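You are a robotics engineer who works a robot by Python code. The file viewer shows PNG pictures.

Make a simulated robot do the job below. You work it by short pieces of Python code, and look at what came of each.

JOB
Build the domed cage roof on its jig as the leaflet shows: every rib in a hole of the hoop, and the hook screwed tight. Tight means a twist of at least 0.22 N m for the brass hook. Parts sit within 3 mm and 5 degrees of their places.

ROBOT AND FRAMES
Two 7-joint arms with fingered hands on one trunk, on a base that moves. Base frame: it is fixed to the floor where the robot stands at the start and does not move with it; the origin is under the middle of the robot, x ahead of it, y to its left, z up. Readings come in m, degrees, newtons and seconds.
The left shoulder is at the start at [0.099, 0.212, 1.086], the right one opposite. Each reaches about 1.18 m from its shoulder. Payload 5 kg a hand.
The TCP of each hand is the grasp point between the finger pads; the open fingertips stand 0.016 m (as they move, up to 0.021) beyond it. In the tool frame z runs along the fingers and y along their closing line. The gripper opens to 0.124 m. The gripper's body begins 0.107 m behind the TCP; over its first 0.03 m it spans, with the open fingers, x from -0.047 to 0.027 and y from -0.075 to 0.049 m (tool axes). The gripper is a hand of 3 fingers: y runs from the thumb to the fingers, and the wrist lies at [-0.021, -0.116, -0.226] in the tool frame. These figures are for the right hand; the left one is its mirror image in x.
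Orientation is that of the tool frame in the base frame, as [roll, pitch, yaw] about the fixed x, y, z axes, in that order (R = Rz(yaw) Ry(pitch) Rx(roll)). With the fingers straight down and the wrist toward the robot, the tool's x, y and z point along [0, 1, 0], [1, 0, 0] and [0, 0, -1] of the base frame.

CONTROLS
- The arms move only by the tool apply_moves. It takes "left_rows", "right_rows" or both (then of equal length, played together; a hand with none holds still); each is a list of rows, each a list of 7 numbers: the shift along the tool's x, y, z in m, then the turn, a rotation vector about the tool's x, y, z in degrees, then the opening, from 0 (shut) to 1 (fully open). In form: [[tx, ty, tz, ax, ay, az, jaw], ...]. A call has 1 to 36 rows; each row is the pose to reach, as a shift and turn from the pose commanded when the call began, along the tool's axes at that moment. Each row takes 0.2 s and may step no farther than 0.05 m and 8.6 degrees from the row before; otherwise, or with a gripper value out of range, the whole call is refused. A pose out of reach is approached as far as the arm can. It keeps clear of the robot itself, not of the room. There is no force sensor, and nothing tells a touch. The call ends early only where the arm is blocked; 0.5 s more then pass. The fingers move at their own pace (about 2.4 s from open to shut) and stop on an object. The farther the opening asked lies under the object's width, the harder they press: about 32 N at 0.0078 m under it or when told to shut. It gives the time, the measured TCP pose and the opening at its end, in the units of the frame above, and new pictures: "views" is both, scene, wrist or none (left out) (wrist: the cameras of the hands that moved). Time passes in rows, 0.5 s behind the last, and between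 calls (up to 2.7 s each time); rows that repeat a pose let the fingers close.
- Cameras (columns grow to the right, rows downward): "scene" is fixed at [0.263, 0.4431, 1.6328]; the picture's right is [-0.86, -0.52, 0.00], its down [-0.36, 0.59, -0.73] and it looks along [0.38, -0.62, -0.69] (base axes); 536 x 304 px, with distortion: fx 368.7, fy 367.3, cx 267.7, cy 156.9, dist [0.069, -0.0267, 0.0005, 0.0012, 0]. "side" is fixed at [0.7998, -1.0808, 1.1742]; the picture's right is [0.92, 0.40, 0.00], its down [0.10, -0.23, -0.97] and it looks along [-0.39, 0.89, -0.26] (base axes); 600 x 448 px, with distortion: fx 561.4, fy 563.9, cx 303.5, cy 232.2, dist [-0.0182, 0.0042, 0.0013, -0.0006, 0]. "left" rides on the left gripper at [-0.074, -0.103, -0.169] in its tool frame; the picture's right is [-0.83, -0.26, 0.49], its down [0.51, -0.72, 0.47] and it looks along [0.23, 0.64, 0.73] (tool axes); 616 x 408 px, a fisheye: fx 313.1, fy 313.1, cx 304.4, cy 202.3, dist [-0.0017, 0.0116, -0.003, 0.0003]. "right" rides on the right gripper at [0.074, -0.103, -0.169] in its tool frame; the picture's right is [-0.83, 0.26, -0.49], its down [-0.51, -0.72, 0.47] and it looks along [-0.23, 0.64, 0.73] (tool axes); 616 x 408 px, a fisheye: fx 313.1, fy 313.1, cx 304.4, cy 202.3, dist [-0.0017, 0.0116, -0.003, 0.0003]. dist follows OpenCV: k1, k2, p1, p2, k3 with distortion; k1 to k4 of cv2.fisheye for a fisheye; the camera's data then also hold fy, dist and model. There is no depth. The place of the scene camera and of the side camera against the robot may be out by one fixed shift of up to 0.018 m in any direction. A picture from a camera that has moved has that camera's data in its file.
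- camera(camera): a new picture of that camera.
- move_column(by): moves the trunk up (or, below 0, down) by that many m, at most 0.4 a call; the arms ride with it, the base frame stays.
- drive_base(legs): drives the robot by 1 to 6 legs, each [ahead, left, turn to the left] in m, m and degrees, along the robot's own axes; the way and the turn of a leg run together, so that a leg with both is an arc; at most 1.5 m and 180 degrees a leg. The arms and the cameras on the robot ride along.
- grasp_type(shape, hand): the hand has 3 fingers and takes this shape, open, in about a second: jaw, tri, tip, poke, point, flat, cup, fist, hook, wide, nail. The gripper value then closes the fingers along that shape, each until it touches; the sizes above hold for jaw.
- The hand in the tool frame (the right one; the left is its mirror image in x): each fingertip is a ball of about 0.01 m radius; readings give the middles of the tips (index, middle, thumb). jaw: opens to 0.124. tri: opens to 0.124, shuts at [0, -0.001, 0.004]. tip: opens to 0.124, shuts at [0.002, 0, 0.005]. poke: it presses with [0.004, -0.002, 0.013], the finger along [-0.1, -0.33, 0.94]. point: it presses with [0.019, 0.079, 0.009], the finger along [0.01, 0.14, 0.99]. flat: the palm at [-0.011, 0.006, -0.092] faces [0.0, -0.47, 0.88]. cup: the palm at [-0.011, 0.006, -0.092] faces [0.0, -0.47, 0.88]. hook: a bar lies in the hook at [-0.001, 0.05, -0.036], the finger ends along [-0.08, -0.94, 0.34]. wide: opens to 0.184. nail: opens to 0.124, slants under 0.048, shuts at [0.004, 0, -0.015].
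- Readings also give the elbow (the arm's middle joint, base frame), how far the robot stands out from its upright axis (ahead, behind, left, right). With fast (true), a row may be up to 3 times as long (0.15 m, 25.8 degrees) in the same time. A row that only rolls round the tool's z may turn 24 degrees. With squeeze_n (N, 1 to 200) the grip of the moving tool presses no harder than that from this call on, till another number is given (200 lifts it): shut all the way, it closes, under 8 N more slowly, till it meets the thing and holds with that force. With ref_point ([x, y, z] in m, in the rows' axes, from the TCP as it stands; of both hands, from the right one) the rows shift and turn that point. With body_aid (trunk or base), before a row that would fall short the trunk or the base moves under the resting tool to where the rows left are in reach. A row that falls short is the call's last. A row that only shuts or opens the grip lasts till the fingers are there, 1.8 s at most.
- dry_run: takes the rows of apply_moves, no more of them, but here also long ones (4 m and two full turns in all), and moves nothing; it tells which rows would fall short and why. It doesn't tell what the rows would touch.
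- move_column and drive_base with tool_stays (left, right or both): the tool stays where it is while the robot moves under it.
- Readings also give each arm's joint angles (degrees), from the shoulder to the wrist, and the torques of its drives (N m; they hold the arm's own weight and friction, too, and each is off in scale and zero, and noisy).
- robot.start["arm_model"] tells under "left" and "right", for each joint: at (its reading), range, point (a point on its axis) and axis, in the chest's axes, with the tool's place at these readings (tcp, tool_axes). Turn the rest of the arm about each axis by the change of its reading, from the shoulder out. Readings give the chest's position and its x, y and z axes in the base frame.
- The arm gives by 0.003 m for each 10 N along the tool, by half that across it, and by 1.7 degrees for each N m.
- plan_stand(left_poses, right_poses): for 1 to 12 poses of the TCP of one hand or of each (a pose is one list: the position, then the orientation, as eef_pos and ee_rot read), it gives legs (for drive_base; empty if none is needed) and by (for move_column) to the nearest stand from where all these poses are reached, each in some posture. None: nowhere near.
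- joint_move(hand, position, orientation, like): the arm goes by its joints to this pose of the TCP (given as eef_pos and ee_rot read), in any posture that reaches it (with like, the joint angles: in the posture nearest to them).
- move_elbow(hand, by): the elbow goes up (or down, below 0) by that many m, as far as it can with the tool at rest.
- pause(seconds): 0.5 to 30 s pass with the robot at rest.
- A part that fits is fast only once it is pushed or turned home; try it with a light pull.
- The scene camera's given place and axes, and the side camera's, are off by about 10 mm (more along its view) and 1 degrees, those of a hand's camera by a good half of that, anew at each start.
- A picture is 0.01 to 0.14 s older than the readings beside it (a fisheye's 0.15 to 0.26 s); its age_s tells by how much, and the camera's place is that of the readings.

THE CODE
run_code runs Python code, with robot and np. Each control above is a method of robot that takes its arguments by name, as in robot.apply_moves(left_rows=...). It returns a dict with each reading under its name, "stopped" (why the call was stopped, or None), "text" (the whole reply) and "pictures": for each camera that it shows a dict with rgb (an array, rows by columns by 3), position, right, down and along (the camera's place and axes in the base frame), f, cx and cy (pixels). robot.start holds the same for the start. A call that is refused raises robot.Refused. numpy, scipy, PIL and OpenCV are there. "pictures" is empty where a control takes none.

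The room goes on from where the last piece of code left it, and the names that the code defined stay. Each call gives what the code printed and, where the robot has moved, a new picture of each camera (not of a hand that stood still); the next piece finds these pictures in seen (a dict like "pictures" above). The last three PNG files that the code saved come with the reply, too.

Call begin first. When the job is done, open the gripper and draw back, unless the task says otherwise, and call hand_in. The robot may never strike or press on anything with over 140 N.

Request:
begin()

```text
The code runs in /workdir/runs/start0.
t: 0.0
left_eef_pos: [0.6921, 0.0024, 1.0611]
left_ee_rot: [-180.0, -0.1, 89.9]
left_finger_gap: 0.1237
left_shape: jaw
left_fingertips: [[-0.0082, 0.0715, 0.0034], [0.0156, 0.072, 0.0052], [0.0007, -0.0721, 0.0021]]
left_joint angles: [118.2, 26.0, -54.1, 115.9, 56.5, -115.2, 69.3]
left_joint torques: [36.5, 0.59, 13.89, -2.58, -1.95, 0.89, 0.23]
left_elbow: [0.5394, 0.3956, 1.0437]
right_eef_pos: [0.4471, -0.6195, 1.0342]
right_ee_rot: [-180.0, 0.0, 90.0]
right_finger_gap: 0.1236
right_shape: jaw
right_fingertips: [[0.0088, 0.071, 0.0039], [-0.0161, 0.0719, 0.0051], [-0.0001, -0.0722, 0.0027]]
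right_joint angles: [13.4, 65.1, 70.0, 120.6, 83.3, -102.9, 7.2]
right_joint torques: [7.46, 36.01, 12.04, 1.89, 0.0, 1.1, 0.06]
right_elbow: [0.043, -0.6597, 0.9225]
trunk travel left (down, up): [-0.275, 0.288]
robot x, y, heading: [0.0004, -0.0016, 0.1]
stands out: [0.787, 0.297, 0.484, 0.747]
chest position: [0.0828, -0.0001, 1.0991]
chest axes: [[0.8074, 0.0, -0.59], [0.0, 1.0, 0.0], [0.59, 0.0, 0.8074]]
at 0 s; pictures: scene, right, left, side
```

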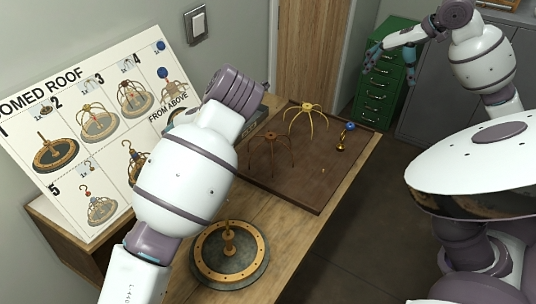

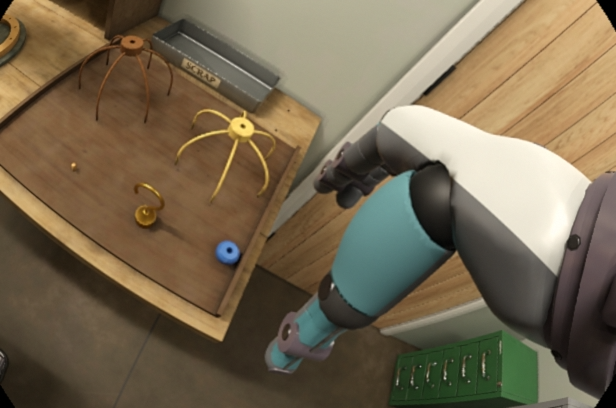

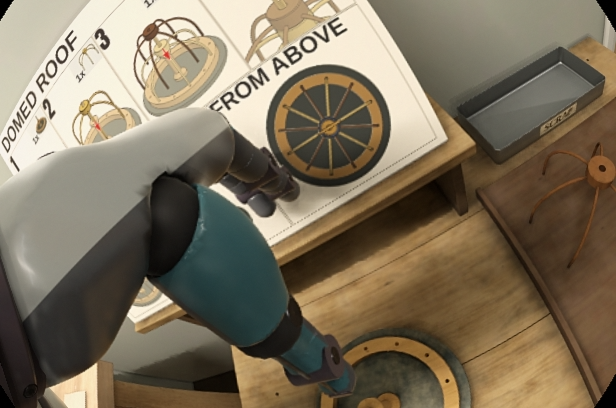

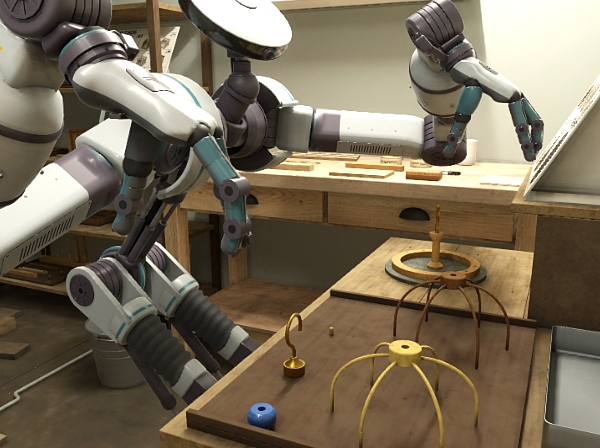

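```python
import numpy as np, cv2, json
from PIL import Image
print(robot.start.keys())
for k,v in robot.start['pictures'].items():
    print(k,{a:(b if a!='rgb' else b.shape) for a,b in v.items()})
print(robot.start['arm_model'])
def up(p,name,s=3,box=None):
    im=p['rgb'] if isinstance(p,dict) else p
    if box: im=im[box[1]:box[3],box[0]:box[2]]
    im=cv2.resize(im,None,fx=s,fy=s,interpolation=cv2.INTER_CUBIC)
    Image.fromarray(im).save(name)
P=robot.start['pictures']
up(P['scene'],'a.png',5,(0,10,230,260))
up(P['left'],'b.png',3,(0,0,460,260))
up(P['side'],'c.png',4,(220,180,560,448))
```

```text
dict_keys(['stopped', 'text', 't', 'left_eef_pos', 'left_ee_rot', 'left_finger_gap', 'left_shape', 'left_fingertips', 'left_joint angles', 'left_joint torques', 'left_elbow', 'right_eef_pos', 'right_ee_rot', 'right_finger_gap', 'right_shape', 'right_fingertips', 'right_joint angles', 'right_joint torques', 'right_elbow', 'trunk travel left (down, up)', 'robot x, y, heading', 'stands out', 'chest position', 'chest axes', 'pictures', 'arm_model'])
scene {'position': array([0.263 , 0.4431, 1.6328]), 'right': array([-0.8552, -0.5183,  0.    ]), 'down': array([-0.3551,  0.586 , -0.7284]), 'along': array([ 0.3775, -0.6229, -0.6852]), 'f': 368.7, 'cx': 267.7, 'cy': 156.9, 'fy': 367.3, 'dist': array([ 0.069 , -0.0267,  0.0005,  0.0012,  0.    ]), 'model': 'radial', 'age_s': 0.049, 'rgb': (304, 536, 3)}
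right {'position': array([ 0.3447, -0.5457,  1.2038]), 'right': array([ 0.2616, -0.831 ,  0.4908]), 'down': array([-0.721 , -0.5063, -0.473 ]), 'along': array([ 0.6417, -0.2302, -0.7317]), 'f': 313.1, 'cx': 304.4, 'cy': 202.3, 'fy': 313.1, 'dist': array([-0.0017,  0.0116, -0.003 ,  0.0003]), 'model': 'fisheye', 'age_s': 0.219, 'rgb': (408, 616, 3)}
left {'position': array([ 0.5901, -0.0727,  1.2278]), 'right': array([-0.2625, -0.8303, -0.4916]), 'down': array([-0.7232,  0.5066, -0.4695]), 'along': array([ 0.6388,  0.2323, -0.7334]), 'f': 313.1, 'cx': 304.4, 'cy': 202.3, 'fy': 313.1, 'dist': array([-0.0017,  0.0116, -0.003 ,  0.0003]), 'model': 'fisheye', 'age_s': 0.235, 'rgb': (408, 616, 3)}
side {'position': array([ 0.7998, -1.0808,  1.1742]), 'right': array([0.9164, 0.4002, 0.    ]), 'down': array([ 0.1026, -0.2349, -0.9666]), 'along': array([-0.3868,  0.8858, -0.2563]), 'f': 561.4, 'cx': 303.5, 'cy': 232.2, 'fy': 563.9, 'dist': array([-0.0182,  0.0042,  0.0013, -0.0006,  0.    ]), 'model': 'radial', 'age_s': 0.028, 'rgb': (448, 600, 3)}
{'left': {'at': [118.2, 25.95, -54.13, 115.9, 56.49, -115.17, 69.3], 'range': [[-66.0, 170.0], [-23.0, 147.0], [-147.0, 147.0], [2.0, 144.0], [-164.0, 164.0], [-115.0, 115.0], [-172.0, 172.0]], 'point': [[0.02, 0.1279, 0.0], [0.02, 0.2117, 0.0], [0.1337, 0.2745, 0.061], [0.4004, 0.3949, 0.2278], [0.3822, 0.278, 0.313], [0.2879, 0.0238, 0.442], [0.3405, 0.0238, 0.4261]], 'axis': [[0.0, -1.0, 0.0], [-0.4725, 0.0, 0.8813], [-0.7924, -0.4377, -0.4249], [0.6089, -0.5268, -0.593], [0.314, 0.8466, -0.4297], [-0.2712, -0.3537, -0.8952], [-0.957, -0.0002, 0.29]], 'slides': [False, False, False, False, False, False, False], 'tcp': [0.5144, 0.0025, 0.3282], 'tool_axes': [[-0.0003, 1.0, -0.0003], [0.8076, 0.0004, 0.5898], [0.5898, 0.0, -0.8076]]},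 'right': {'at': [13.45, 65.13, 69.96, 120.63, 83.28, -102.91, 7.21], 'range': [[-66.0, 170.0], [-23.0, 147.0], [-147.0, 147.0], [2.0, 144.0], [-164.0, 164.0], [-115.0, 115.0], [-172.0, 172.0]], 'point': [[0.02, -0.128, 0.0], [0.02, -0.2117, 0.0], [0.034, -0.342, -0.0587], [0.0716, -0.66, -0.1631], [0.0865, -0.678, -0.0191], [0.1064, -0.6412, 0.2782], [0.1591, -0.6412, 0.2623]], 'axis': [[0.0, -1.0, 0.0], [-0.9726, 0.0, -0.2326], [0.0978, -0.9073, -0.409], [-0.986, -0.1441, 0.0839], [0.0664, 0.1222, 0.9903], [0.0365, -0.9921, 0.12], [0.9571, 0.0002, -0.2898]], 'slides': [False, False, False, False, False, False, False], 'tcp': [0.333, -0.6198, 0.1645], 'tool_axes': [[-0.0001, 1.0, 0.0002], [0.8074, 0.0, 0.5899], [0.5899, 0.0002, -0.8074]]}}
at 0 s; pictures: a.png, b.png, c.png
```

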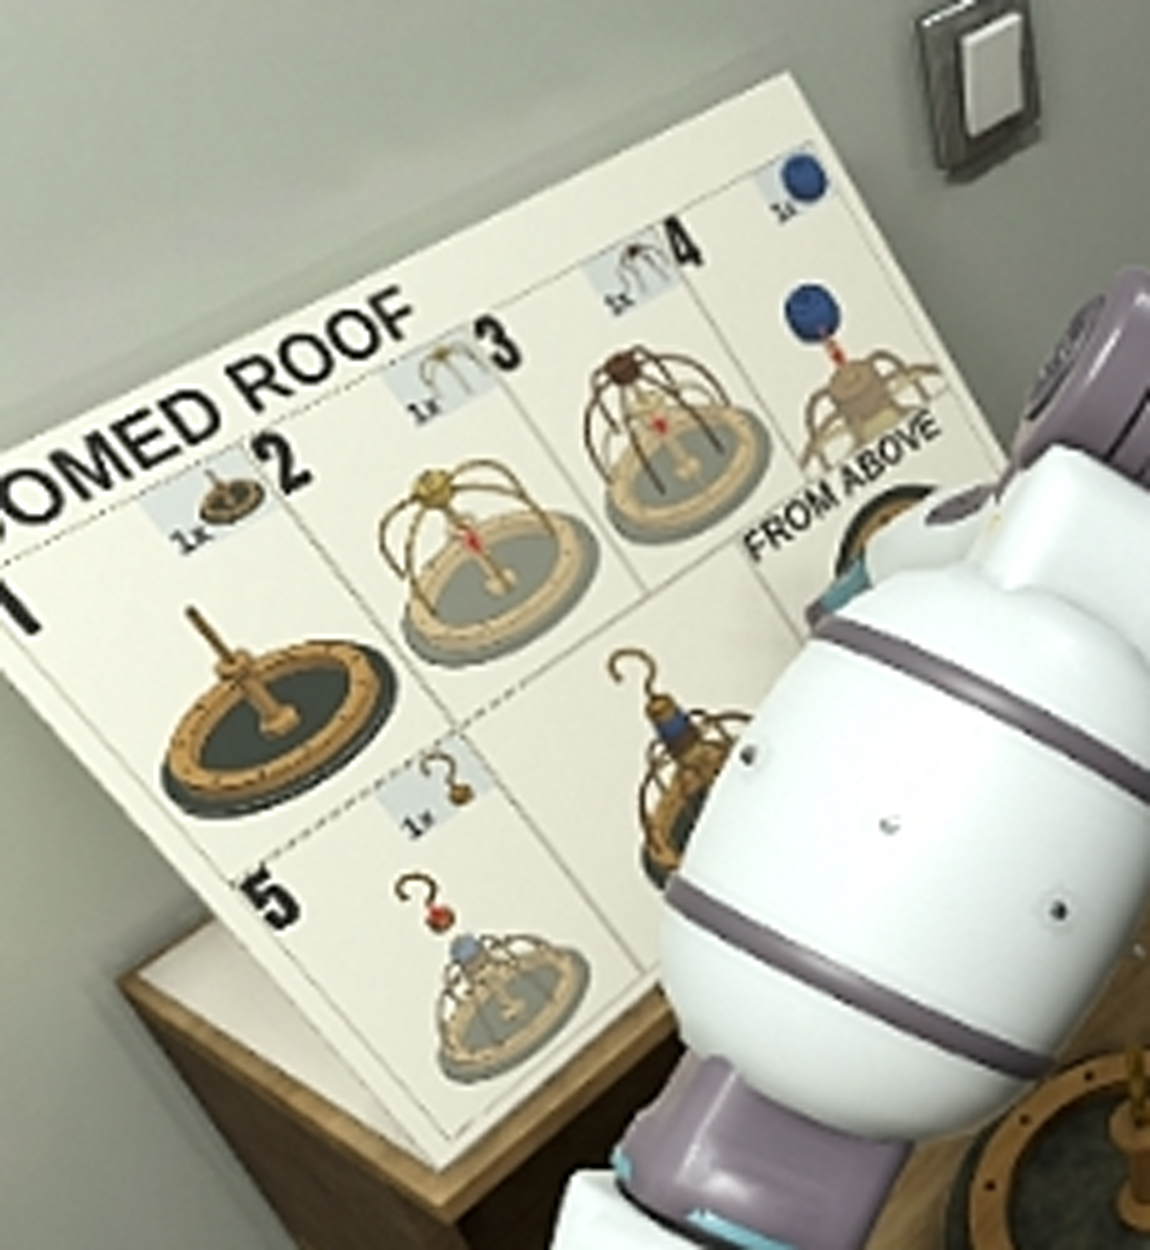

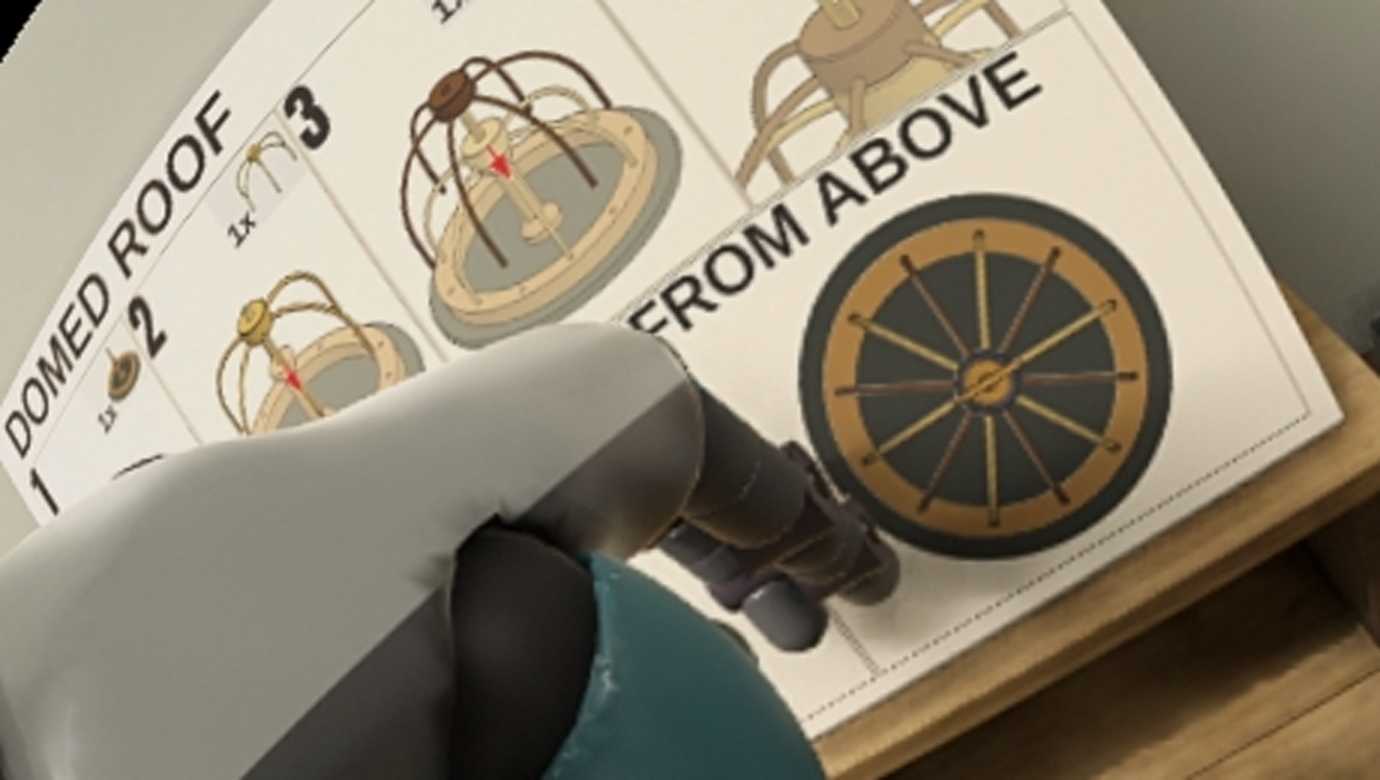

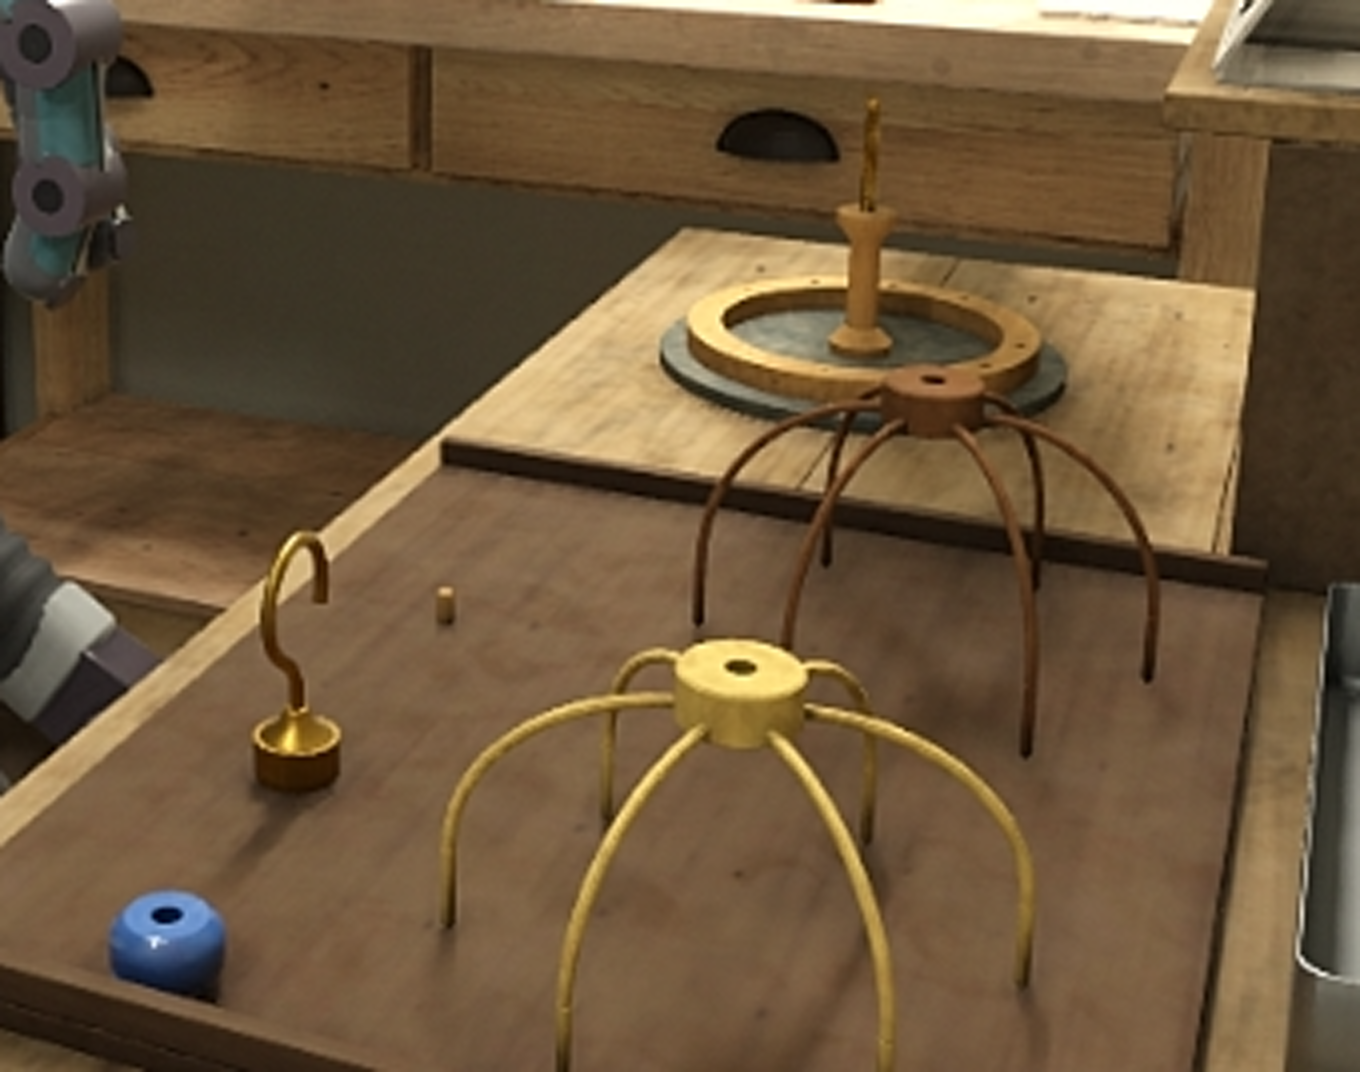

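```python
from scipy.spatial.transform import Rotation as Rot, Slerp
from scipy.optimize import least_squares
def RM(rpy): return Rot.from_euler('xyz',rpy,degrees=True).as_matrix()
def RPY(R): return Rot.from_matrix(R).as_euler('xyz',degrees=True)
def Rz(a): return Rot.from_euler('z',a,degrees=True).as_matrix()
def Rx(a): return Rot.from_euler('x',a,degrees=True).as_matrix()
def Ry(a): return Rot.from_euler('y',a,degrees=True).as_matrix()
def camR(p): return np.array([p['right'],p['down'],p['along']])  # world->cam
def K_(p): return np.array([[p['f'],0,p['cx']],[0,p.get('fy',p['f']),p['cy']],[0,0,1.]])
def proj(p,X):
    X=np.atleast_2d(np.asarray(X,float)); c=(X-p['position'])@camR(p).T
    if p['model']=='fisheye':
        r=np.hypot(c[:,0],c[:,1]); th=np.arctan2(r,c[:,2]); k=p['dist']
        td=th*(1+k[0]*th**2+k[1]*th**4+k[2]*th**6+k[3]*th**8)
        s=td/np.maximum(r,1e-12)
        return np.c_[p['f']*c[:,0]*s+p['cx'],p['fy']*c[:,1]*s+p['cy']]
    x=c[:,0]/c[:,2];y=c[:,1]/c[:,2];k1,k2,p1,p2,k3=p['dist'];r2=x*x+y*y
    d=1+k1*r2+k2*r2*r2+k3*r2**3
    xd=x*d+2*p1*x*y+p2*(r2+2*x*x); yd=y*d+p1*(r2+2*y*y)+2*p2*x*y
    return np.c_[p['f']*xd+p['cx'],p['fy']*yd+p['cy']]
def ray(p,uv):
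    uv=np.atleast_2d(np.asarray(uv,float))
    if p['model']=='fisheye':
        x=(uv[:,0]-p['cx'])/p['f'];y=(uv[:,1]-p['cy'])/p['fy'];td=np.hypot(x,y);th=td.copy();k=p['dist']
        for i in range(10):
            th=td/(1+k[0]*th**2+k[1]*th**4+k[2]*th**6+k[3]*th**8)
        s=np.sin(th)/np.maximum(td,1e-12); c=np.c_[x*s,y*s,np.cos(th)]
    else:
        u=cv2.undistortPoints(uv.reshape(-1,1,2),K_(p),np.array(p['dist'])).reshape(-1,2)
        c=np.c_[u,np.ones(len(u))]; c/=np.linalg.norm(c,axis=1)[:,None]
    return c@camR(p)
def onz(p,uv,z):
    d=ray(p,uv); t=(z-p['position'][2])/d[:,2]; return p['position']+d*t[:,None]
def tri(obs):
    A=np.zeros((3,3));b=np.zeros(3)
    for p,uv in obs:
        d=ray(p,uv)[0];M=np.eye(3)-np.outer(d,d);A+=M;b+=M@p['position']
    X=np.linalg.solve(A,b)
    return X,[np.round(proj(p,X)[0]-uv,1) for p,uv in obs]
np.set_printoptions(precision=4,suppress=True,linewidth=160)
S0=robot.start['pictures']
print('bead',tri([(S0['side'],(262,409)),(S0['right'],(229,250)),(S0['scene'],(350,125))]))
print('yellow',tri([(S0['side'],(405,347)),(S0['right'],(242,126)),(S0['scene'],(307,105))]))
print('brown',tri([(S0['side'],(453,275)),(S0['right'],(132,42)),(S0['scene'],(271,134)),(S0['left'],(602,168))]))
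print('peg',tri([(S0['side'],(331,331)),(S0['right'],(73,167)),(S0['scene'],(323,171))]))
print('hookbase',tri([(S0['side'],(294,368)),(S0['right'],(146,216)),(S0['scene'],(341,148))]))
print('rodtop',tri([(S0['side'],(438,205)),(S0['scene'],(227,221))]))
print('jigbase',tri([(S0['side'],(435,265)),(S0['scene'],(229,249))]))
```

```text
bead (array([ 0.5397, -0.588 ,  0.8214]), [array([4.7, 1.5]), array([ 0.7, -2.3]), array([2.4, 0.3])])
yellow (array([ 0.681 , -0.5168,  0.8953]), [array([ 4.7, -0.7]), array([ 1.5, -1.1]), array([1.7, 1.2])])
brown (array([ 0.6909, -0.3017,  0.9154]), [array([-0.7, -3.3]), array([1.7, 1. ]), array([3.3, 1.2]), array([-8.4, -4.2])])
peg (array([ 0.5261, -0.3364,  0.8109]), [array([ 3.3, -1.4]), array([ 2.8, -1.1]), array([2.3, 1.4])])
hookbase (array([ 0.5235, -0.4677,  0.811 ]), [array([ 3.6, -0.2]), array([ 1.3, -0.7]), array([1.8, 0.6])])
rodtop (array([0.609 , 0.046 , 0.9381]), [array([ 2.1, -0.6]), array([1.7, 0.8])])
jigbase (array([0.6135, 0.0428, 0.8132]), [array([ 3.3, -0.7]), array([2.5, 1. ])])
at 0 s; pictures: none, as the robot has not moved
```

```python
st=dict(robot.start)
CMD={h:[np.array(st[h+'_eef_pos'],float),RM(st[h+'_ee_rot'])] for h in('left','right')}
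JAW={'left':1.0,'right':1.0}
LOG=[]
def meas(h): return np.array(st[h+'_eef_pos'],float),RM(st[h+'_ee_rot'])
def sync(h): CMD[h]=list(meas(h))
def upd(r):
    global st
    st.update({k:v for k,v in r.items() if k!='pictures'})
    return r
def rep(h):
    p,R=meas(h); e=p-CMD[h][0]; er=Rot.from_matrix(R@CMD[h][1].T).as_rotvec(degrees=True)
    print(h,'t',st['t'],'pos',p,'rot',st[h+'_ee_rot'],'gap',st[h+'_finger_gap'],'err mm',np.round(e*1000,1),'deg',np.round(er,1),'stopped',st['stopped'])
    print('    q',st[h+'_joint angles'],'tau',st[h+'_joint torques'],'elbow',st[h+'_elbow'])
def path(p0,R0,p1,R1,step=0.03,ang=6,nmin=1):
    rv=Rot.from_matrix(R0.T@R1).as_rotvec(degrees=True)
    n=int(max(nmin,np.ceil(np.linalg.norm(p1-p0)/step-1e-9),np.ceil(np.linalg.norm(rv)/ang-1e-9)))
    return [(p0+(p1-p0)*i/n,R0@Rot.from_rotvec(rv*i/n,degrees=True).as_matrix()) for i in range(1,n+1)]
def rows_of(h,poses,jaws):
    p0,R0=CMD[h]
    return [[*map(float,R0.T@(p-p0)),*map(float,Rot.from_matrix(R0.T@R).as_rotvec(degrees=True)),float(j)] for (p,R),j in zip(poses,jaws)]
def play(h,poses,jaw=None,verbose=True,chunk=36,**kw):
    if jaw is None: jaw=JAW[h]
    jaws=list(jaw) if hasattr(jaw,'__len__') else [jaw]*len(poses)
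    r=None
    i=0
    while i<len(poses):
        j=min(i+chunk,len(poses))
        # keep total rotation under 170 deg in one call
        while j>i+1 and any(np.degrees(Rot.from_matrix(CMD[h][1].T@R).magnitude())>170 for _,R in poses[i:j]): j-=1
        r=upd(robot.apply_moves(**{h+'_rows':rows_of(h,poses[i:j],jaws[i:j])},**kw))
        JAW[h]=jaws[j-1]
        if r['stopped']:
            print('STOPPED',r['stopped']); print(r['text'][:600]); sync(h); break
        CMD[h]=[poses[j-1][0].copy(),poses[j-1][1].copy()]
        i=j
    if verbose: rep(h)
    return r
def go(h,p=None,R=None,jaw=None,step=0.03,ang=6,nmin=1,**kw):
    p=CMD[h][0] if p is None else np.array(p,float); R=CMD[h][1] if R is None else R
    return play(h,path(*CMD[h],p,R,step,ang,nmin),jaw,**kw)
def dry(h,poses):
    r=robot.dry_run(**{h+'_rows':rows_of(h,[(np.array(p,float),R) for p,R in poses],[JAW[h]]*len(poses))})
    print(r['text'][:900]); return r
def cam(c):
    r=robot.camera(camera=c); return r['pictures'][c]
RD=RM([180,0,90])
r=go('left',[0.52,0.12,1.12],RD)
print(r['text'])
```

```text
left t 2.3 pos [0.519  0.1204 1.118 ] rot [-180.0, -0.1, 89.9] gap 0.1237 err mm [-1.   0.4 -2. ] deg [ 0.1 -0.  -0.1] stopped None
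    q [146.9, 51.3, -68.4, 137.1, 89.4, -103.3, 83.8] tau [23.39, -4.73, 9.74, -10.87, -2.02, 0.44, 0.25] elbow [0.3965, 0.5646, 1.21]
t: 2.3
left_eef_pos: [0.519, 0.1204, 1.118]
left_ee_rot: [-180.0, -0.1, 89.9]
left_finger_gap: 0.1237
left_shape: jaw
left_fingertips: [[-0.0082, 0.0715, 0.0034], [0.0156, 0.072, 0.0052], [0.0007, -0.0721, 0.0021]]
left_joint angles: [146.9, 51.3, -68.4, 137.1, 89.4, -103.3, 83.8]
left_joint torques: [23.39, -4.73, 9.74, -10.87, -2.02, 0.44, 0.25]
left_elbow: [0.3965, 0.5646, 1.21]
right_eef_pos: [0.4473, -0.6197, 1.034]
right_ee_rot: [-180.0, 0.0, 90.0]
right_finger_gap: 0.1236
right_shape: jaw
right_fingertips: [[0.0088, 0.071, 0.0039], [-0.0161, 0.0719, 0.0051], [-0.0001, -0.0722, 0.0027]]
right_joint angles: [13.5, 65.2, 70.0, 120.6, 83.3, -102.9, 7.2]
right_joint torques: [6.76, 36.48, 11.7, 2.14, -0.2, 1.03, -0.09]
right_elbow: [0.043, -0.661, 0.9262]
left joints allow a turn about the tool's z of: [210.0, -50.0]
trunk travel left (down, up): [-0.275, 0.288]
robot x, y, heading: [0.0004, -0.0016, 0.1]
stands out: [0.615, 0.297, 0.65, 0.747]
chest position: [0.0832, -0.0003, 1.0986]
chest axes: [[0.807, 0.0, -0.5905], [0.0001, 1.0, 0.0001], [0.5905, -0.0001, 0.807]]
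at 2 s; pictures: scene, left, side
```

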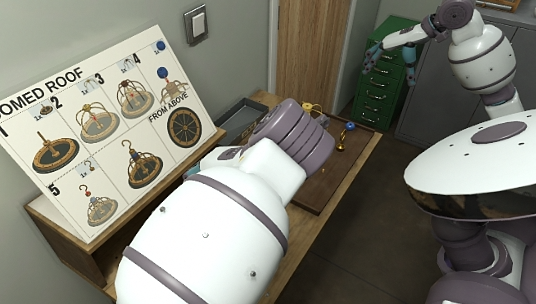

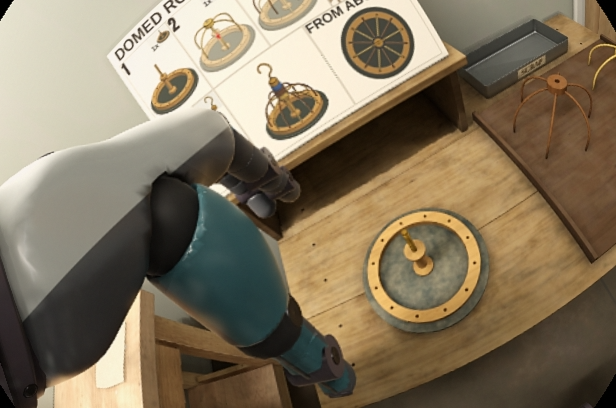

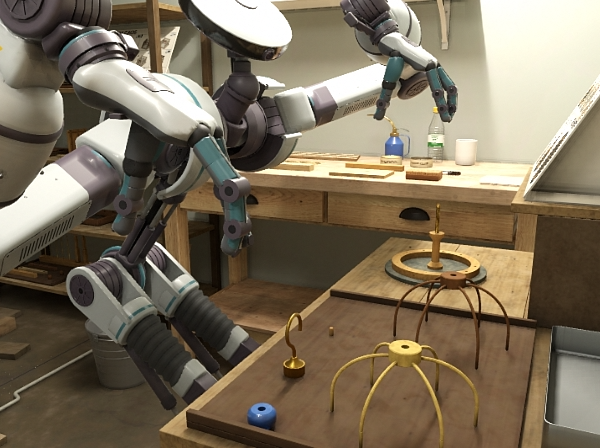

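```python
L1=seen['left']; SC1=seen['scene']
up(L1,'a.png',4,(100,0,450,170))
up(L1,'b.png',7,(350,195,500,345))
up(SC1,'c.png',5,(0,10,230,260))
```

```text
at 2 s; pictures: a.png, b.png, c.png
```

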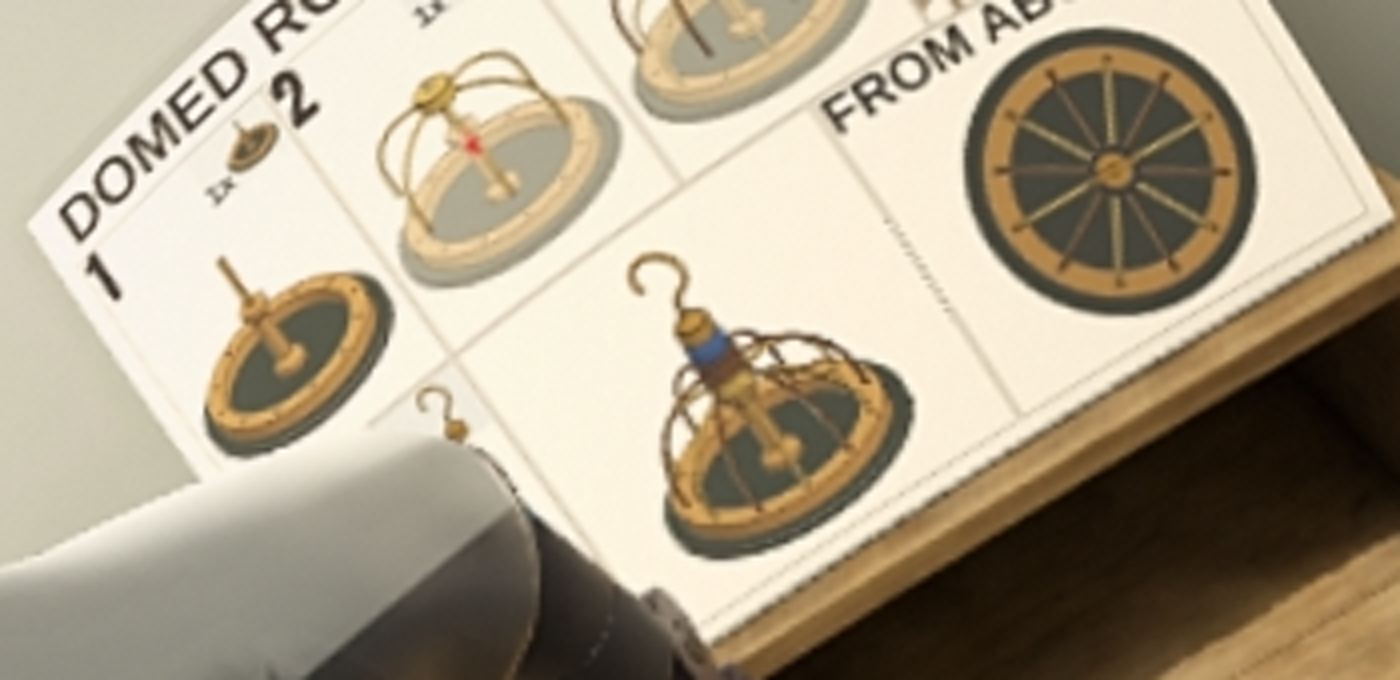

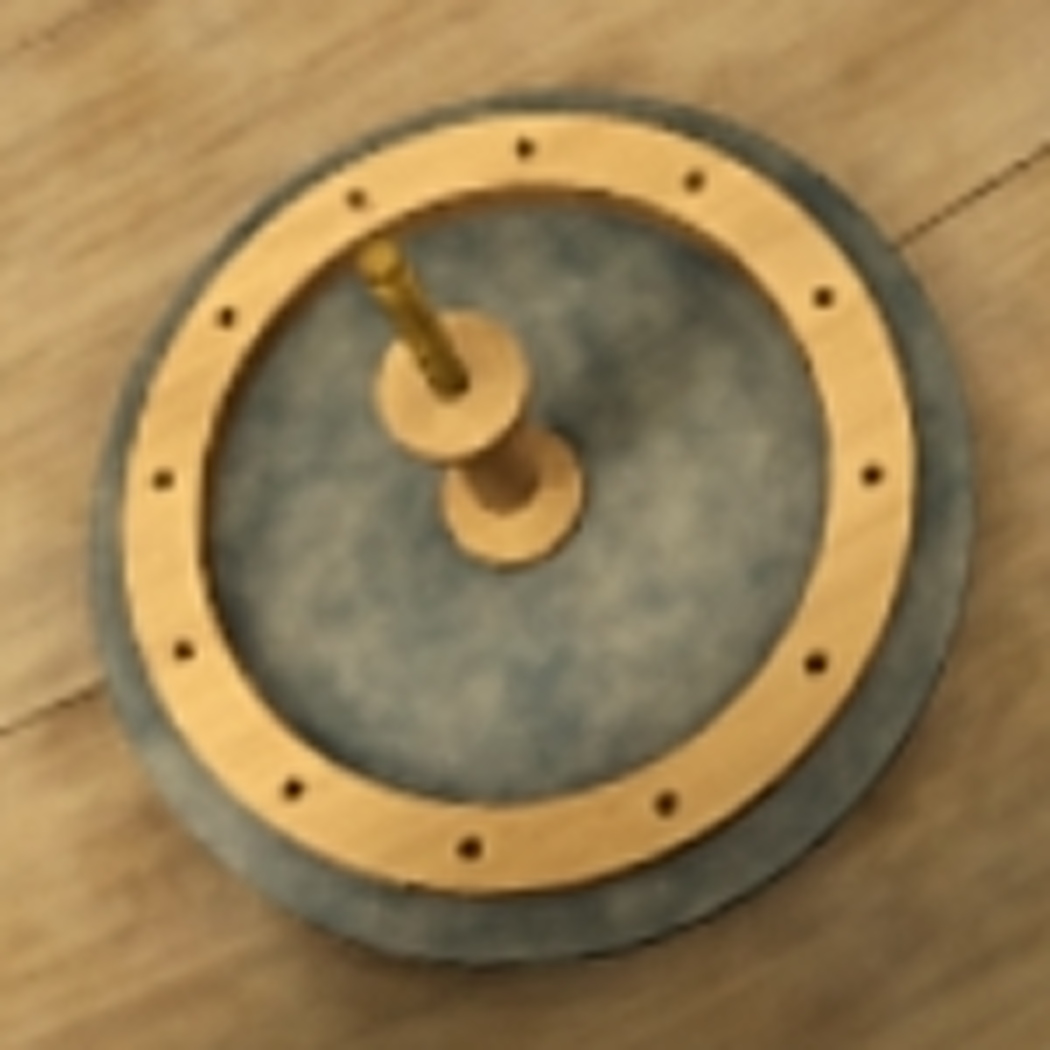

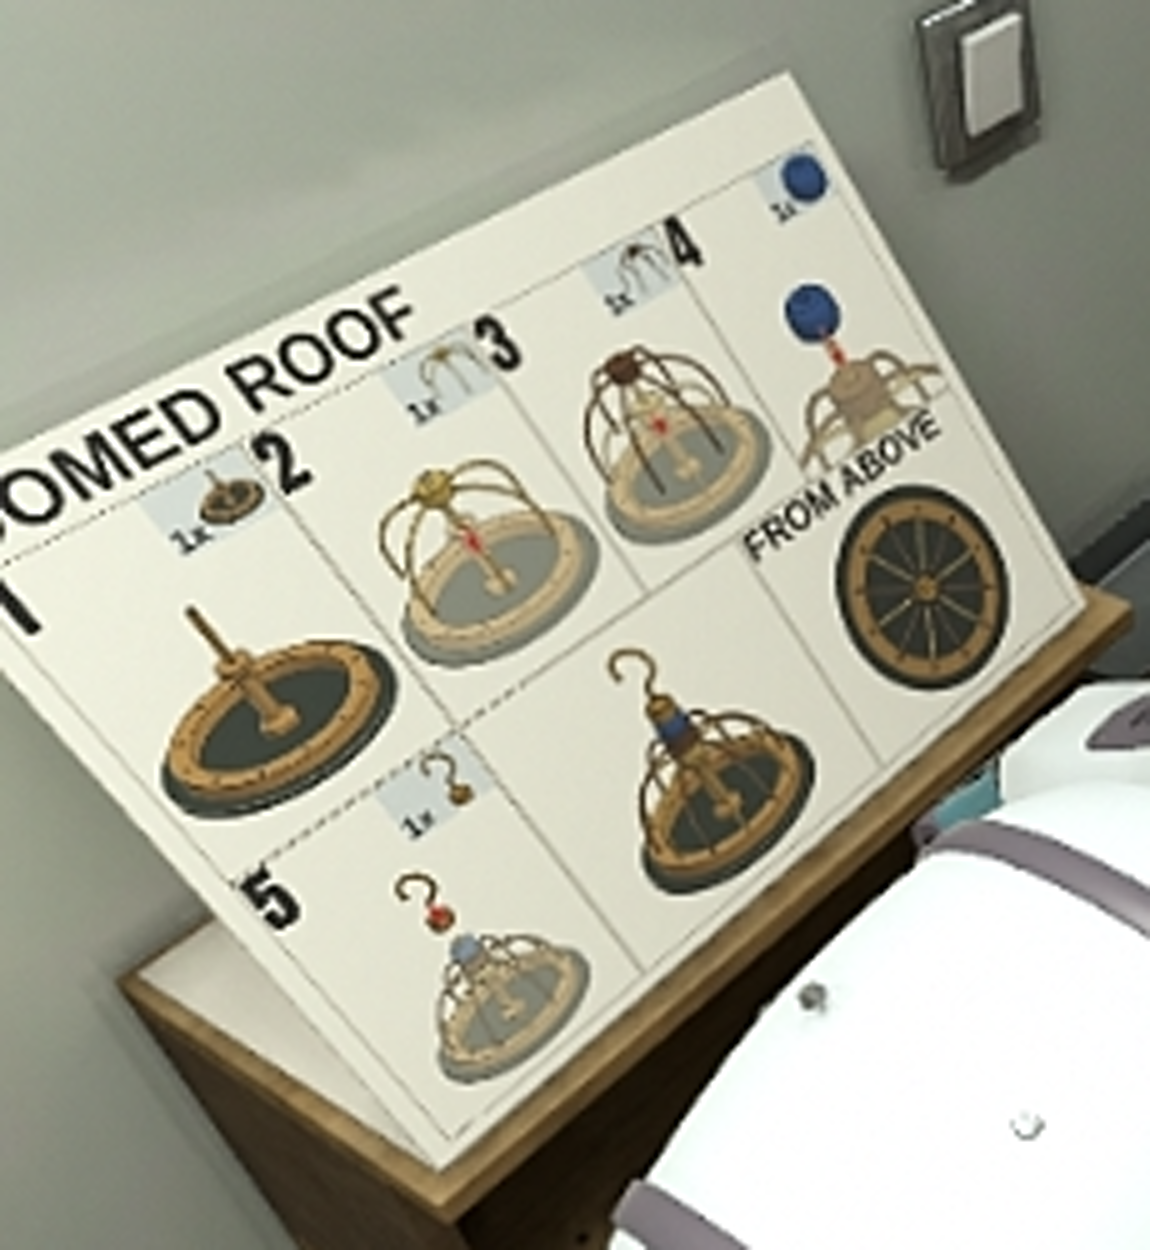

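```python
print('leaflet lower right',tri([(S0['left'],(447,140)),(L1,(448,54)),(SC1,(217,130))]))
print('leaflet top left',tri([(S0['left'],(0,153)),(L1,(107,57))]))
print('shelf corner',tri([(S0['left'],(476,147)),(L1,(467,58)),(SC1,(226,131))]))
VIEWS=[]
def snap(c,tag=None,h=None):
    p=cam(c); 
    p=dict(p); p['cam']=c
    if c in('left','right'): p['tcp'],p['R']=meas(c)
    p['tag']=tag; VIEWS.append(p); return p
L1=dict(L1); L1['cam']='left'; L1['tcp'],L1['R']=meas('left'); L1['tag']='jig'; VIEWS.append(L1)
Rl=Ry(-25)@RD
dry('left',[([0.66,0.33,1.16],Rl)])
r=go('left',[0.66,0.33,1.16],Rl)
p=cam('left'); up(p,'a.png',3,(100,0,616,330))
print(robot.camera(camera='left').keys())
```

```text
leaflet lower right (array([ 0.7757, -0.1523,  0.9966]), [array([-3.3, -7.9]), array([-1.9,  0.5]), array([2.8, 2.1])])
leaflet top left (array([0.8994, 0.2698, 1.2588]), [array([-2.8, -2.9]), array([1.9, 2.7])])
shelf corner (array([ 0.7599, -0.1737,  0.9853]), [array([-3.9, -8.3]), array([-2.6,  0.6]), array([3.4, 1.9])])
every row is in reach
left fingertips at the last pose, as now bent (base frame): [[0.725, 0.321, 1.184], [0.726, 0.346, 1.184], [0.595, 0.33, 1.126]]
left t 4.6 pos [0.659  0.3301 1.1582] rot [155.1, 0.2, 89.8] gap 0.1237 err mm [-1.   0.1 -1.8] deg [-0.2  0.1 -0.2] stopped None
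    q [133.3, 78.6, -63.9, 131.2, 64.3, -75.9, 53.4] tau [18.06, -2.29, 13.69, -6.66, -2.18, 1.46, 0.21] elbow [0.2208, 0.6751, 1.1241]
dict_keys(['stopped', 'text', 'taken', 'pictures'])
at 5 s; pictures: scene, left, side, a.png
```

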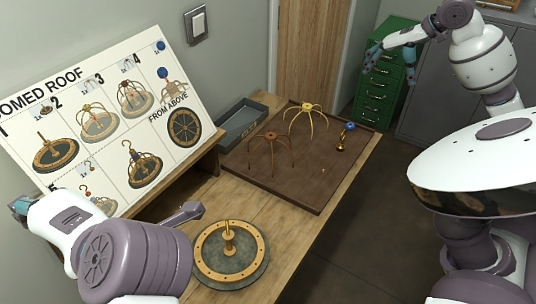

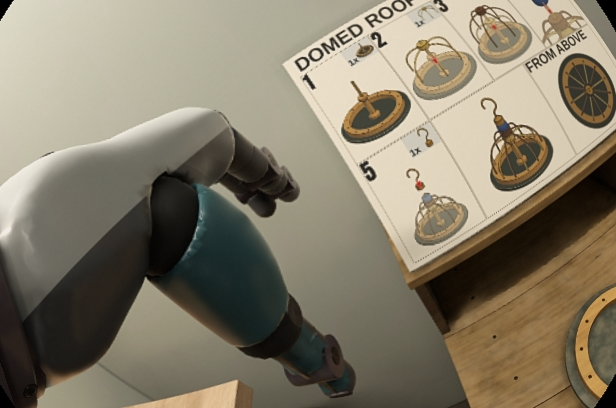

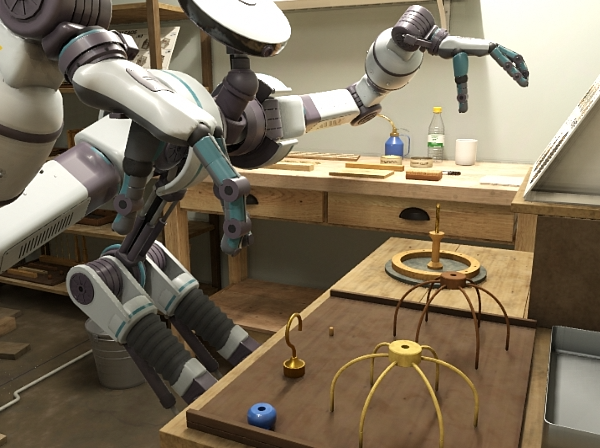

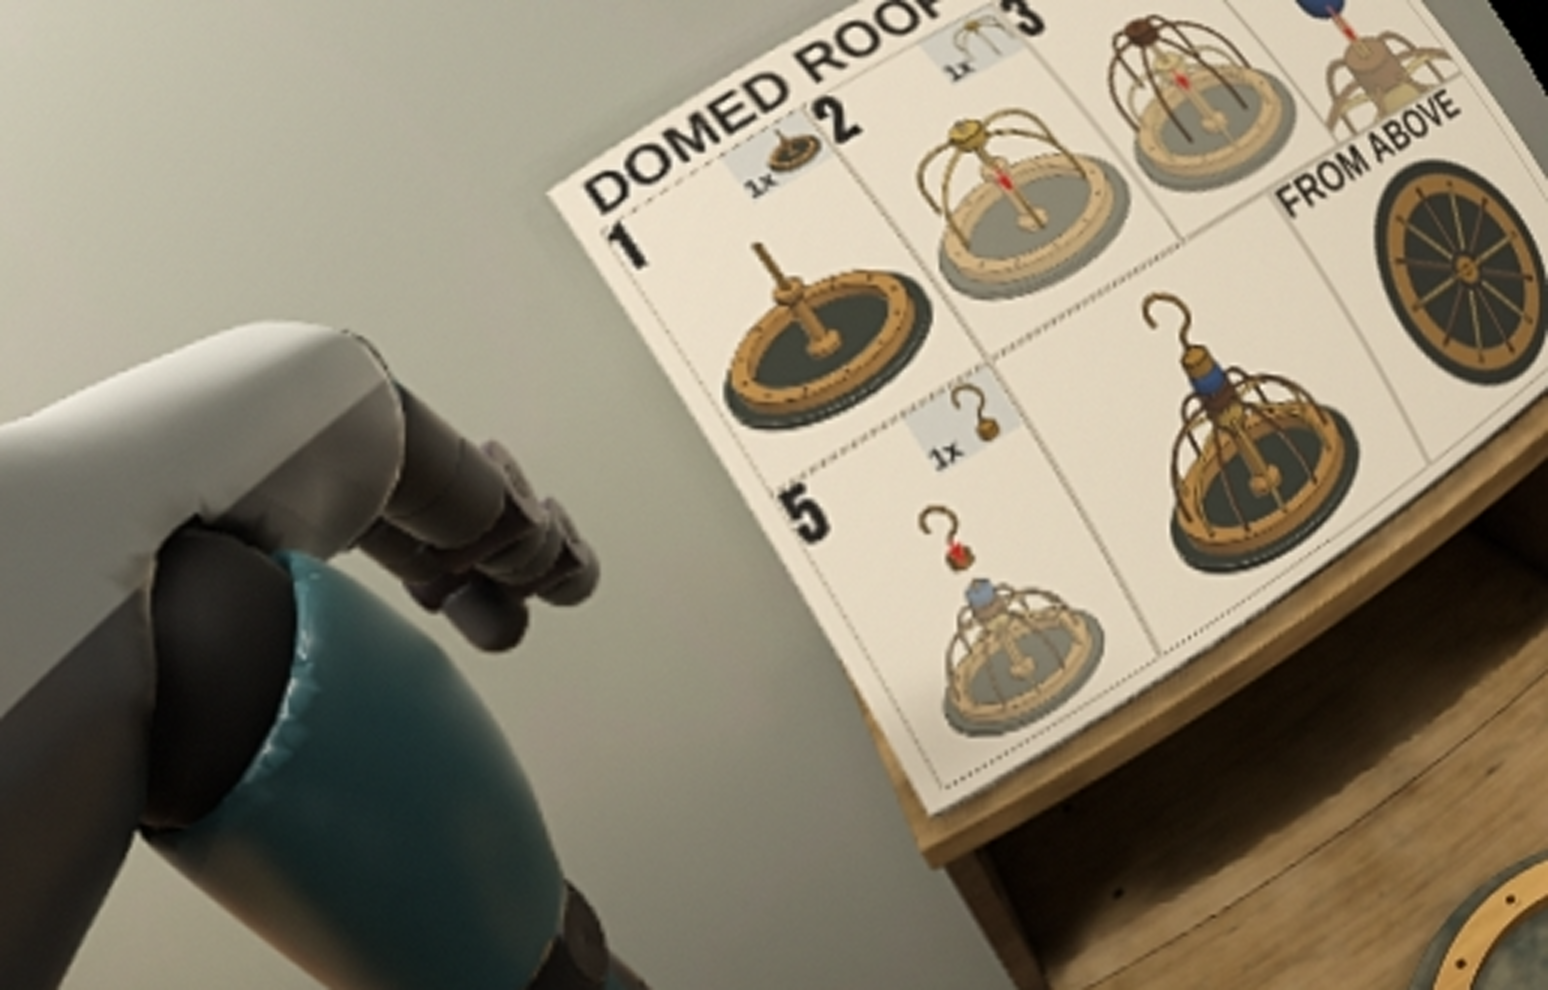

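```python
SC2=dict(seen['scene']); SD2=dict(seen['side'])
HE={}
for h in('left','right'):
    acc=[]
    p=S0[h]; R=RM(robot.start[h+'_ee_rot']); t=np.array(robot.start[h+'_eef_pos'])
    print(h,R.T@(p['position']-t)); print(R.T@camR(p).T)
p=L1; print(p['R'].T@(p['position']-p['tcp'])); print(p['R'].T@camR(p).T)
holes=np.array([(525,148),(694,181),(823,297),(872,474),(816,662),(666,803),(470,849),(293,789),(183,651),(163,479),(226,317),(356,198)])
uv=(holes+0.5)/7-0.5+[350,195]
for z in(0.81,0.82,0.83):
    X=onz(L1,uv,z); c=X.mean(0); print(z,c,np.linalg.norm(X-c,axis=1),np.degrees(np.arctan2(*(X-c)[:,[1,0]].T)).round(1))
```

```text
left [-0.075  -0.1019 -0.1668]
[[-0.8316  0.5045  0.2321]
 [-0.2611 -0.7241  0.6384]
 [ 0.4901  0.4704  0.7338]]
right [ 0.0738 -0.1024 -0.1696]
[[-0.831  -0.5063 -0.2302]
 [ 0.2616 -0.721   0.6417]
 [-0.4908  0.473   0.7317]]
[-0.0774 -0.1022 -0.1702]
[[-0.8321  0.5046  0.23  ]
 [-0.2608 -0.7222  0.6405]
 [ 0.4894  0.4731  0.7326]]
0.81 [0.5969 0.0446 0.81  ] [0.084  0.0842 0.0842 0.0843 0.0841 0.0842 0.0845 0.0844 0.0843 0.084  0.0842 0.0842] [ -30.9  -60.8  -90.7 -120.8 -150.7  179.2  149.1  119.2   89.1   59.    29.2   -0.7]
0.82 [0.5932 0.0445 0.82  ] [0.0823 0.0824 0.0825 0.0825 0.0823 0.0824 0.0827 0.0826 0.0825 0.0822 0.0824 0.0824] [ -30.9  -60.8  -90.7 -120.8 -150.7  179.2  149.1  119.2   89.1   59.    29.2   -0.7]
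0.83 [0.5894 0.0445 0.83  ] [0.0805 0.0807 0.0807 0.0807 0.0806 0.0806 0.0809 0.0809 0.0807 0.0804 0.0806 0.0806] [ -30.9  -60.8  -90.7 -120.8 -150.7  179.2  149.1  119.2   89.1   59.    29.2   -0.7]
at 5 s; pictures: none, as the robot has not moved
```

```python
def orth(M):
    U,_,V=np.linalg.svd(M); return U@V
HE={'left':[np.array([-0.074,-0.103,-0.169]),orth(np.array([[-0.8316,0.5055,0.2305],[-0.2613,-0.722,0.6408],[0.4903,0.4725,0.7325]]))],
    'right':[np.array([0.074,-0.103,-0.169]),orth(np.array([[-0.8316,-0.5055,-0.2305],[0.2613,-0.722,0.6408],[-0.4903,0.4725,0.7325]]))]}
INTR={k:{a:S0[k][a] for a in('f','fy','cx','cy','dist','model')} for k in S0}
def mkcam(h,t,R,he=None):
    he=he or HE[h]; Rc=R@he[1]
    d=dict(INTR[h]); d.update(position=t+R@he[0],right=Rc[:,0],down=Rc[:,1],along=Rc[:,2]); return d
def lookpose(h,R,target,uv,d):
    c=mkcam(h,np.zeros(3),R); v=ray(c,uv)[0]
    return np.array(target)-v*d-c['position']
JC=np.array([0.598,0.045,0.815])
cands=[(Rz(0)@RD,(430,200),0.40),(Rz(-30)@RD,(420,230),0.40),(Rz(-60)@RD,(430,280),0.38),(Rz(-60)@Ry(-25)@RD,(420,200),0.33),(Rz(-90)@Ry(-30)@RD,(450,290),0.32),(Rz(-30)@Ry(-30)@RD,(400,120),0.36),(Rz(-10)@Ry(-15)@Rx(-15)@RD,(480,240),0.33),(Rz(20)@RD,(420,280),0.4)]
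for R,uv,d in cands:
    t=lookpose('left',R,JC,uv,d); print(t,RPY(R))
```

```text
[0.5038 0.1654 0.9909] [180.   0.  90.]
[0.5807 0.1598 1.0051] [180.   0.  60.]
[0.6555 0.0897 1.0088] [180.   0.  30.]
[0.6341 0.1891 0.8906] [155.   0.  30.]
[0.6834 0.0932 0.9504] [150.  -0.   0.]
[0.5181 0.2449 0.8126] [150.   0.  60.]
[0.6006 0.2147 0.9088] [164.4959  14.4775  76.0329]
[0.5567 0.0949 1.0258] [180.   0. 110.]
at 5 s; pictures: none, as the robot has not moved
```

```python
def settle_snap(h,tag):
    upd(robot.pause(seconds=0.5)); return snap(h,tag)
poses=[([0.56,0.22,1.04],Ry(-12)@RD),([0.5038,0.1654,0.995],RD),([0.58,0.16,1.005],Rz(-30)@RD),([0.65,0.09,1.01],Rz(-60)@RD),([0.63,0.17,1.0],Rz(-70)@Ry(-12)@RD),([0.59,0.09,1.02],Rz(-20)@Rx(10)@RD),([0.5567,0.0949,1.0258],Rz(20)@RD)]
ims=[]
for t,R in poses:
    d=robot.dry_run(left_rows=rows_of('left',[(np.array(t),R)],[1]))
    if 'every row is in reach' not in d['text']: print('skip',t,d['text'][:300]); continue
    go('left',t,R); p=settle_snap('left','jig'); ims.append(p['rgb'])
    print('   camrel',p['R'].T@(p['position']-p['tcp']))
def mosaic(ims,name,n=2,s=1):
    ims=list(ims)
    while len(ims)%n: ims.append(np.zeros_like(ims[0]))
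    m=np.vstack([np.hstack(ims[i:i+n]) for i in range(0,len(ims),n)]); up(m,name,s)
mosaic(ims,'a.png',3)
```

```text
skip [0.56, 0.22, 1.04] left hand would fall short: row 1 (row 1: joint 4 at its end (1 is at the shoulder); short by 0.037 m and 2.0 degrees; the last pose is in reach with the trunk moved by -0.1 m; with body_aid the robot looks for a place from which the rows are in reach)
left fingertips at the last pose, as now bent (
skip [0.5038, 0.1654, 0.995] left hand would fall short: row 1 (row 1: joint 4 at its end (1 is at the shoulder); short by 0.1 m and 8.0 degrees; the last pose is in reach with the trunk moved by -0.15 m; with body_aid the robot looks for a place from which the rows are in reach)
left fingertips at the last pose, as now bent (b
left t 6.9 pos [0.5806 0.1599 1.0022] rot [-179.9, 0.2, 60.2] gap 0.1237 err mm [ 0.6 -0.1 -2.8] deg [-0.1  0.2  0.2] stopped None
    q [125.7, 65.2, -69.5, 135.6, 80.6, -76.4, 42.4] tau [24.5, 0.72, 13.73, -6.34, -1.57, 1.48, 0.23] elbow [0.3274, 0.6315, 1.1096]
   camrel [-0.0747 -0.1032 -0.17  ]
left t 8.9 pos [0.6494 0.0903 1.0093] rot [179.9, 0.1, 29.9] gap 0.1237 err mm [-0.6  0.3 -0.7] deg [-0.1  0.  -0.1] stopped None
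    q [123.5, 52.9, -69.0, 118.6, 94.2, -70.5, 6.7] tau [29.96, 1.72, 16.35, -2.39, -1.02, 1.63, 0.25] elbow [0.4113, 0.5725, 1.0978]
   camrel [-0.073  -0.102  -0.1689]
left t 10.5 pos [0.6283 0.1703 0.9975] rot [167.7, -0.1, 20.2] gap 0.1237 err mm [-1.7  0.3 -2.5] deg [-0.2 -0.2  0.2] stopped None
    q [113.0, 67.5, -62.0, 120.7, 109.3, -59.3, -19.4] tau [26.72, 6.89, 15.28, -2.6, -0.04, 1.64, 0.27] elbow [0.3067, 0.64, 1.0671]
   camrel [-0.0731 -0.0992 -0.1693]
left t 13.4 pos [0.5886 0.0902 1.0186] rot [179.6, -10.0, 70.4] gap 0.1237 err mm [-1.4  0.2 -1.4] deg [-0.1 -0.4  0.3] stopped None
    q [131.7, 47.7, -73.0, 135.5, 70.0, -95.3, 61.5] tau [29.4, -0.18, 12.67, -5.67, -1.96, 0.56, 0.26] elbow [0.4408, 0.5413, 1.1408]
   camrel [-0.0734 -0.1011 -0.1691]
left t 15.7 pos [0.5572 0.0955 1.0235] rot [-180.0, 0.3, 110.4] gap 0.1237 err mm [ 0.5  0.6 -2.3] deg [-0.3 -0.1  0.4] stopped None
    q [146.6, 44.0, -87.5, 138.0, 78.3, -104.5, 110.2] tau [27.02, -3.61, 13.62, -7.78, -2.18, -0.1, 0.19] elbow [0.4415, 0.5176, 1.2356]
   camrel [-0.0757 -0.1049 -0.1706]
at 16 s; pictures: scene, left, side, a.png
```

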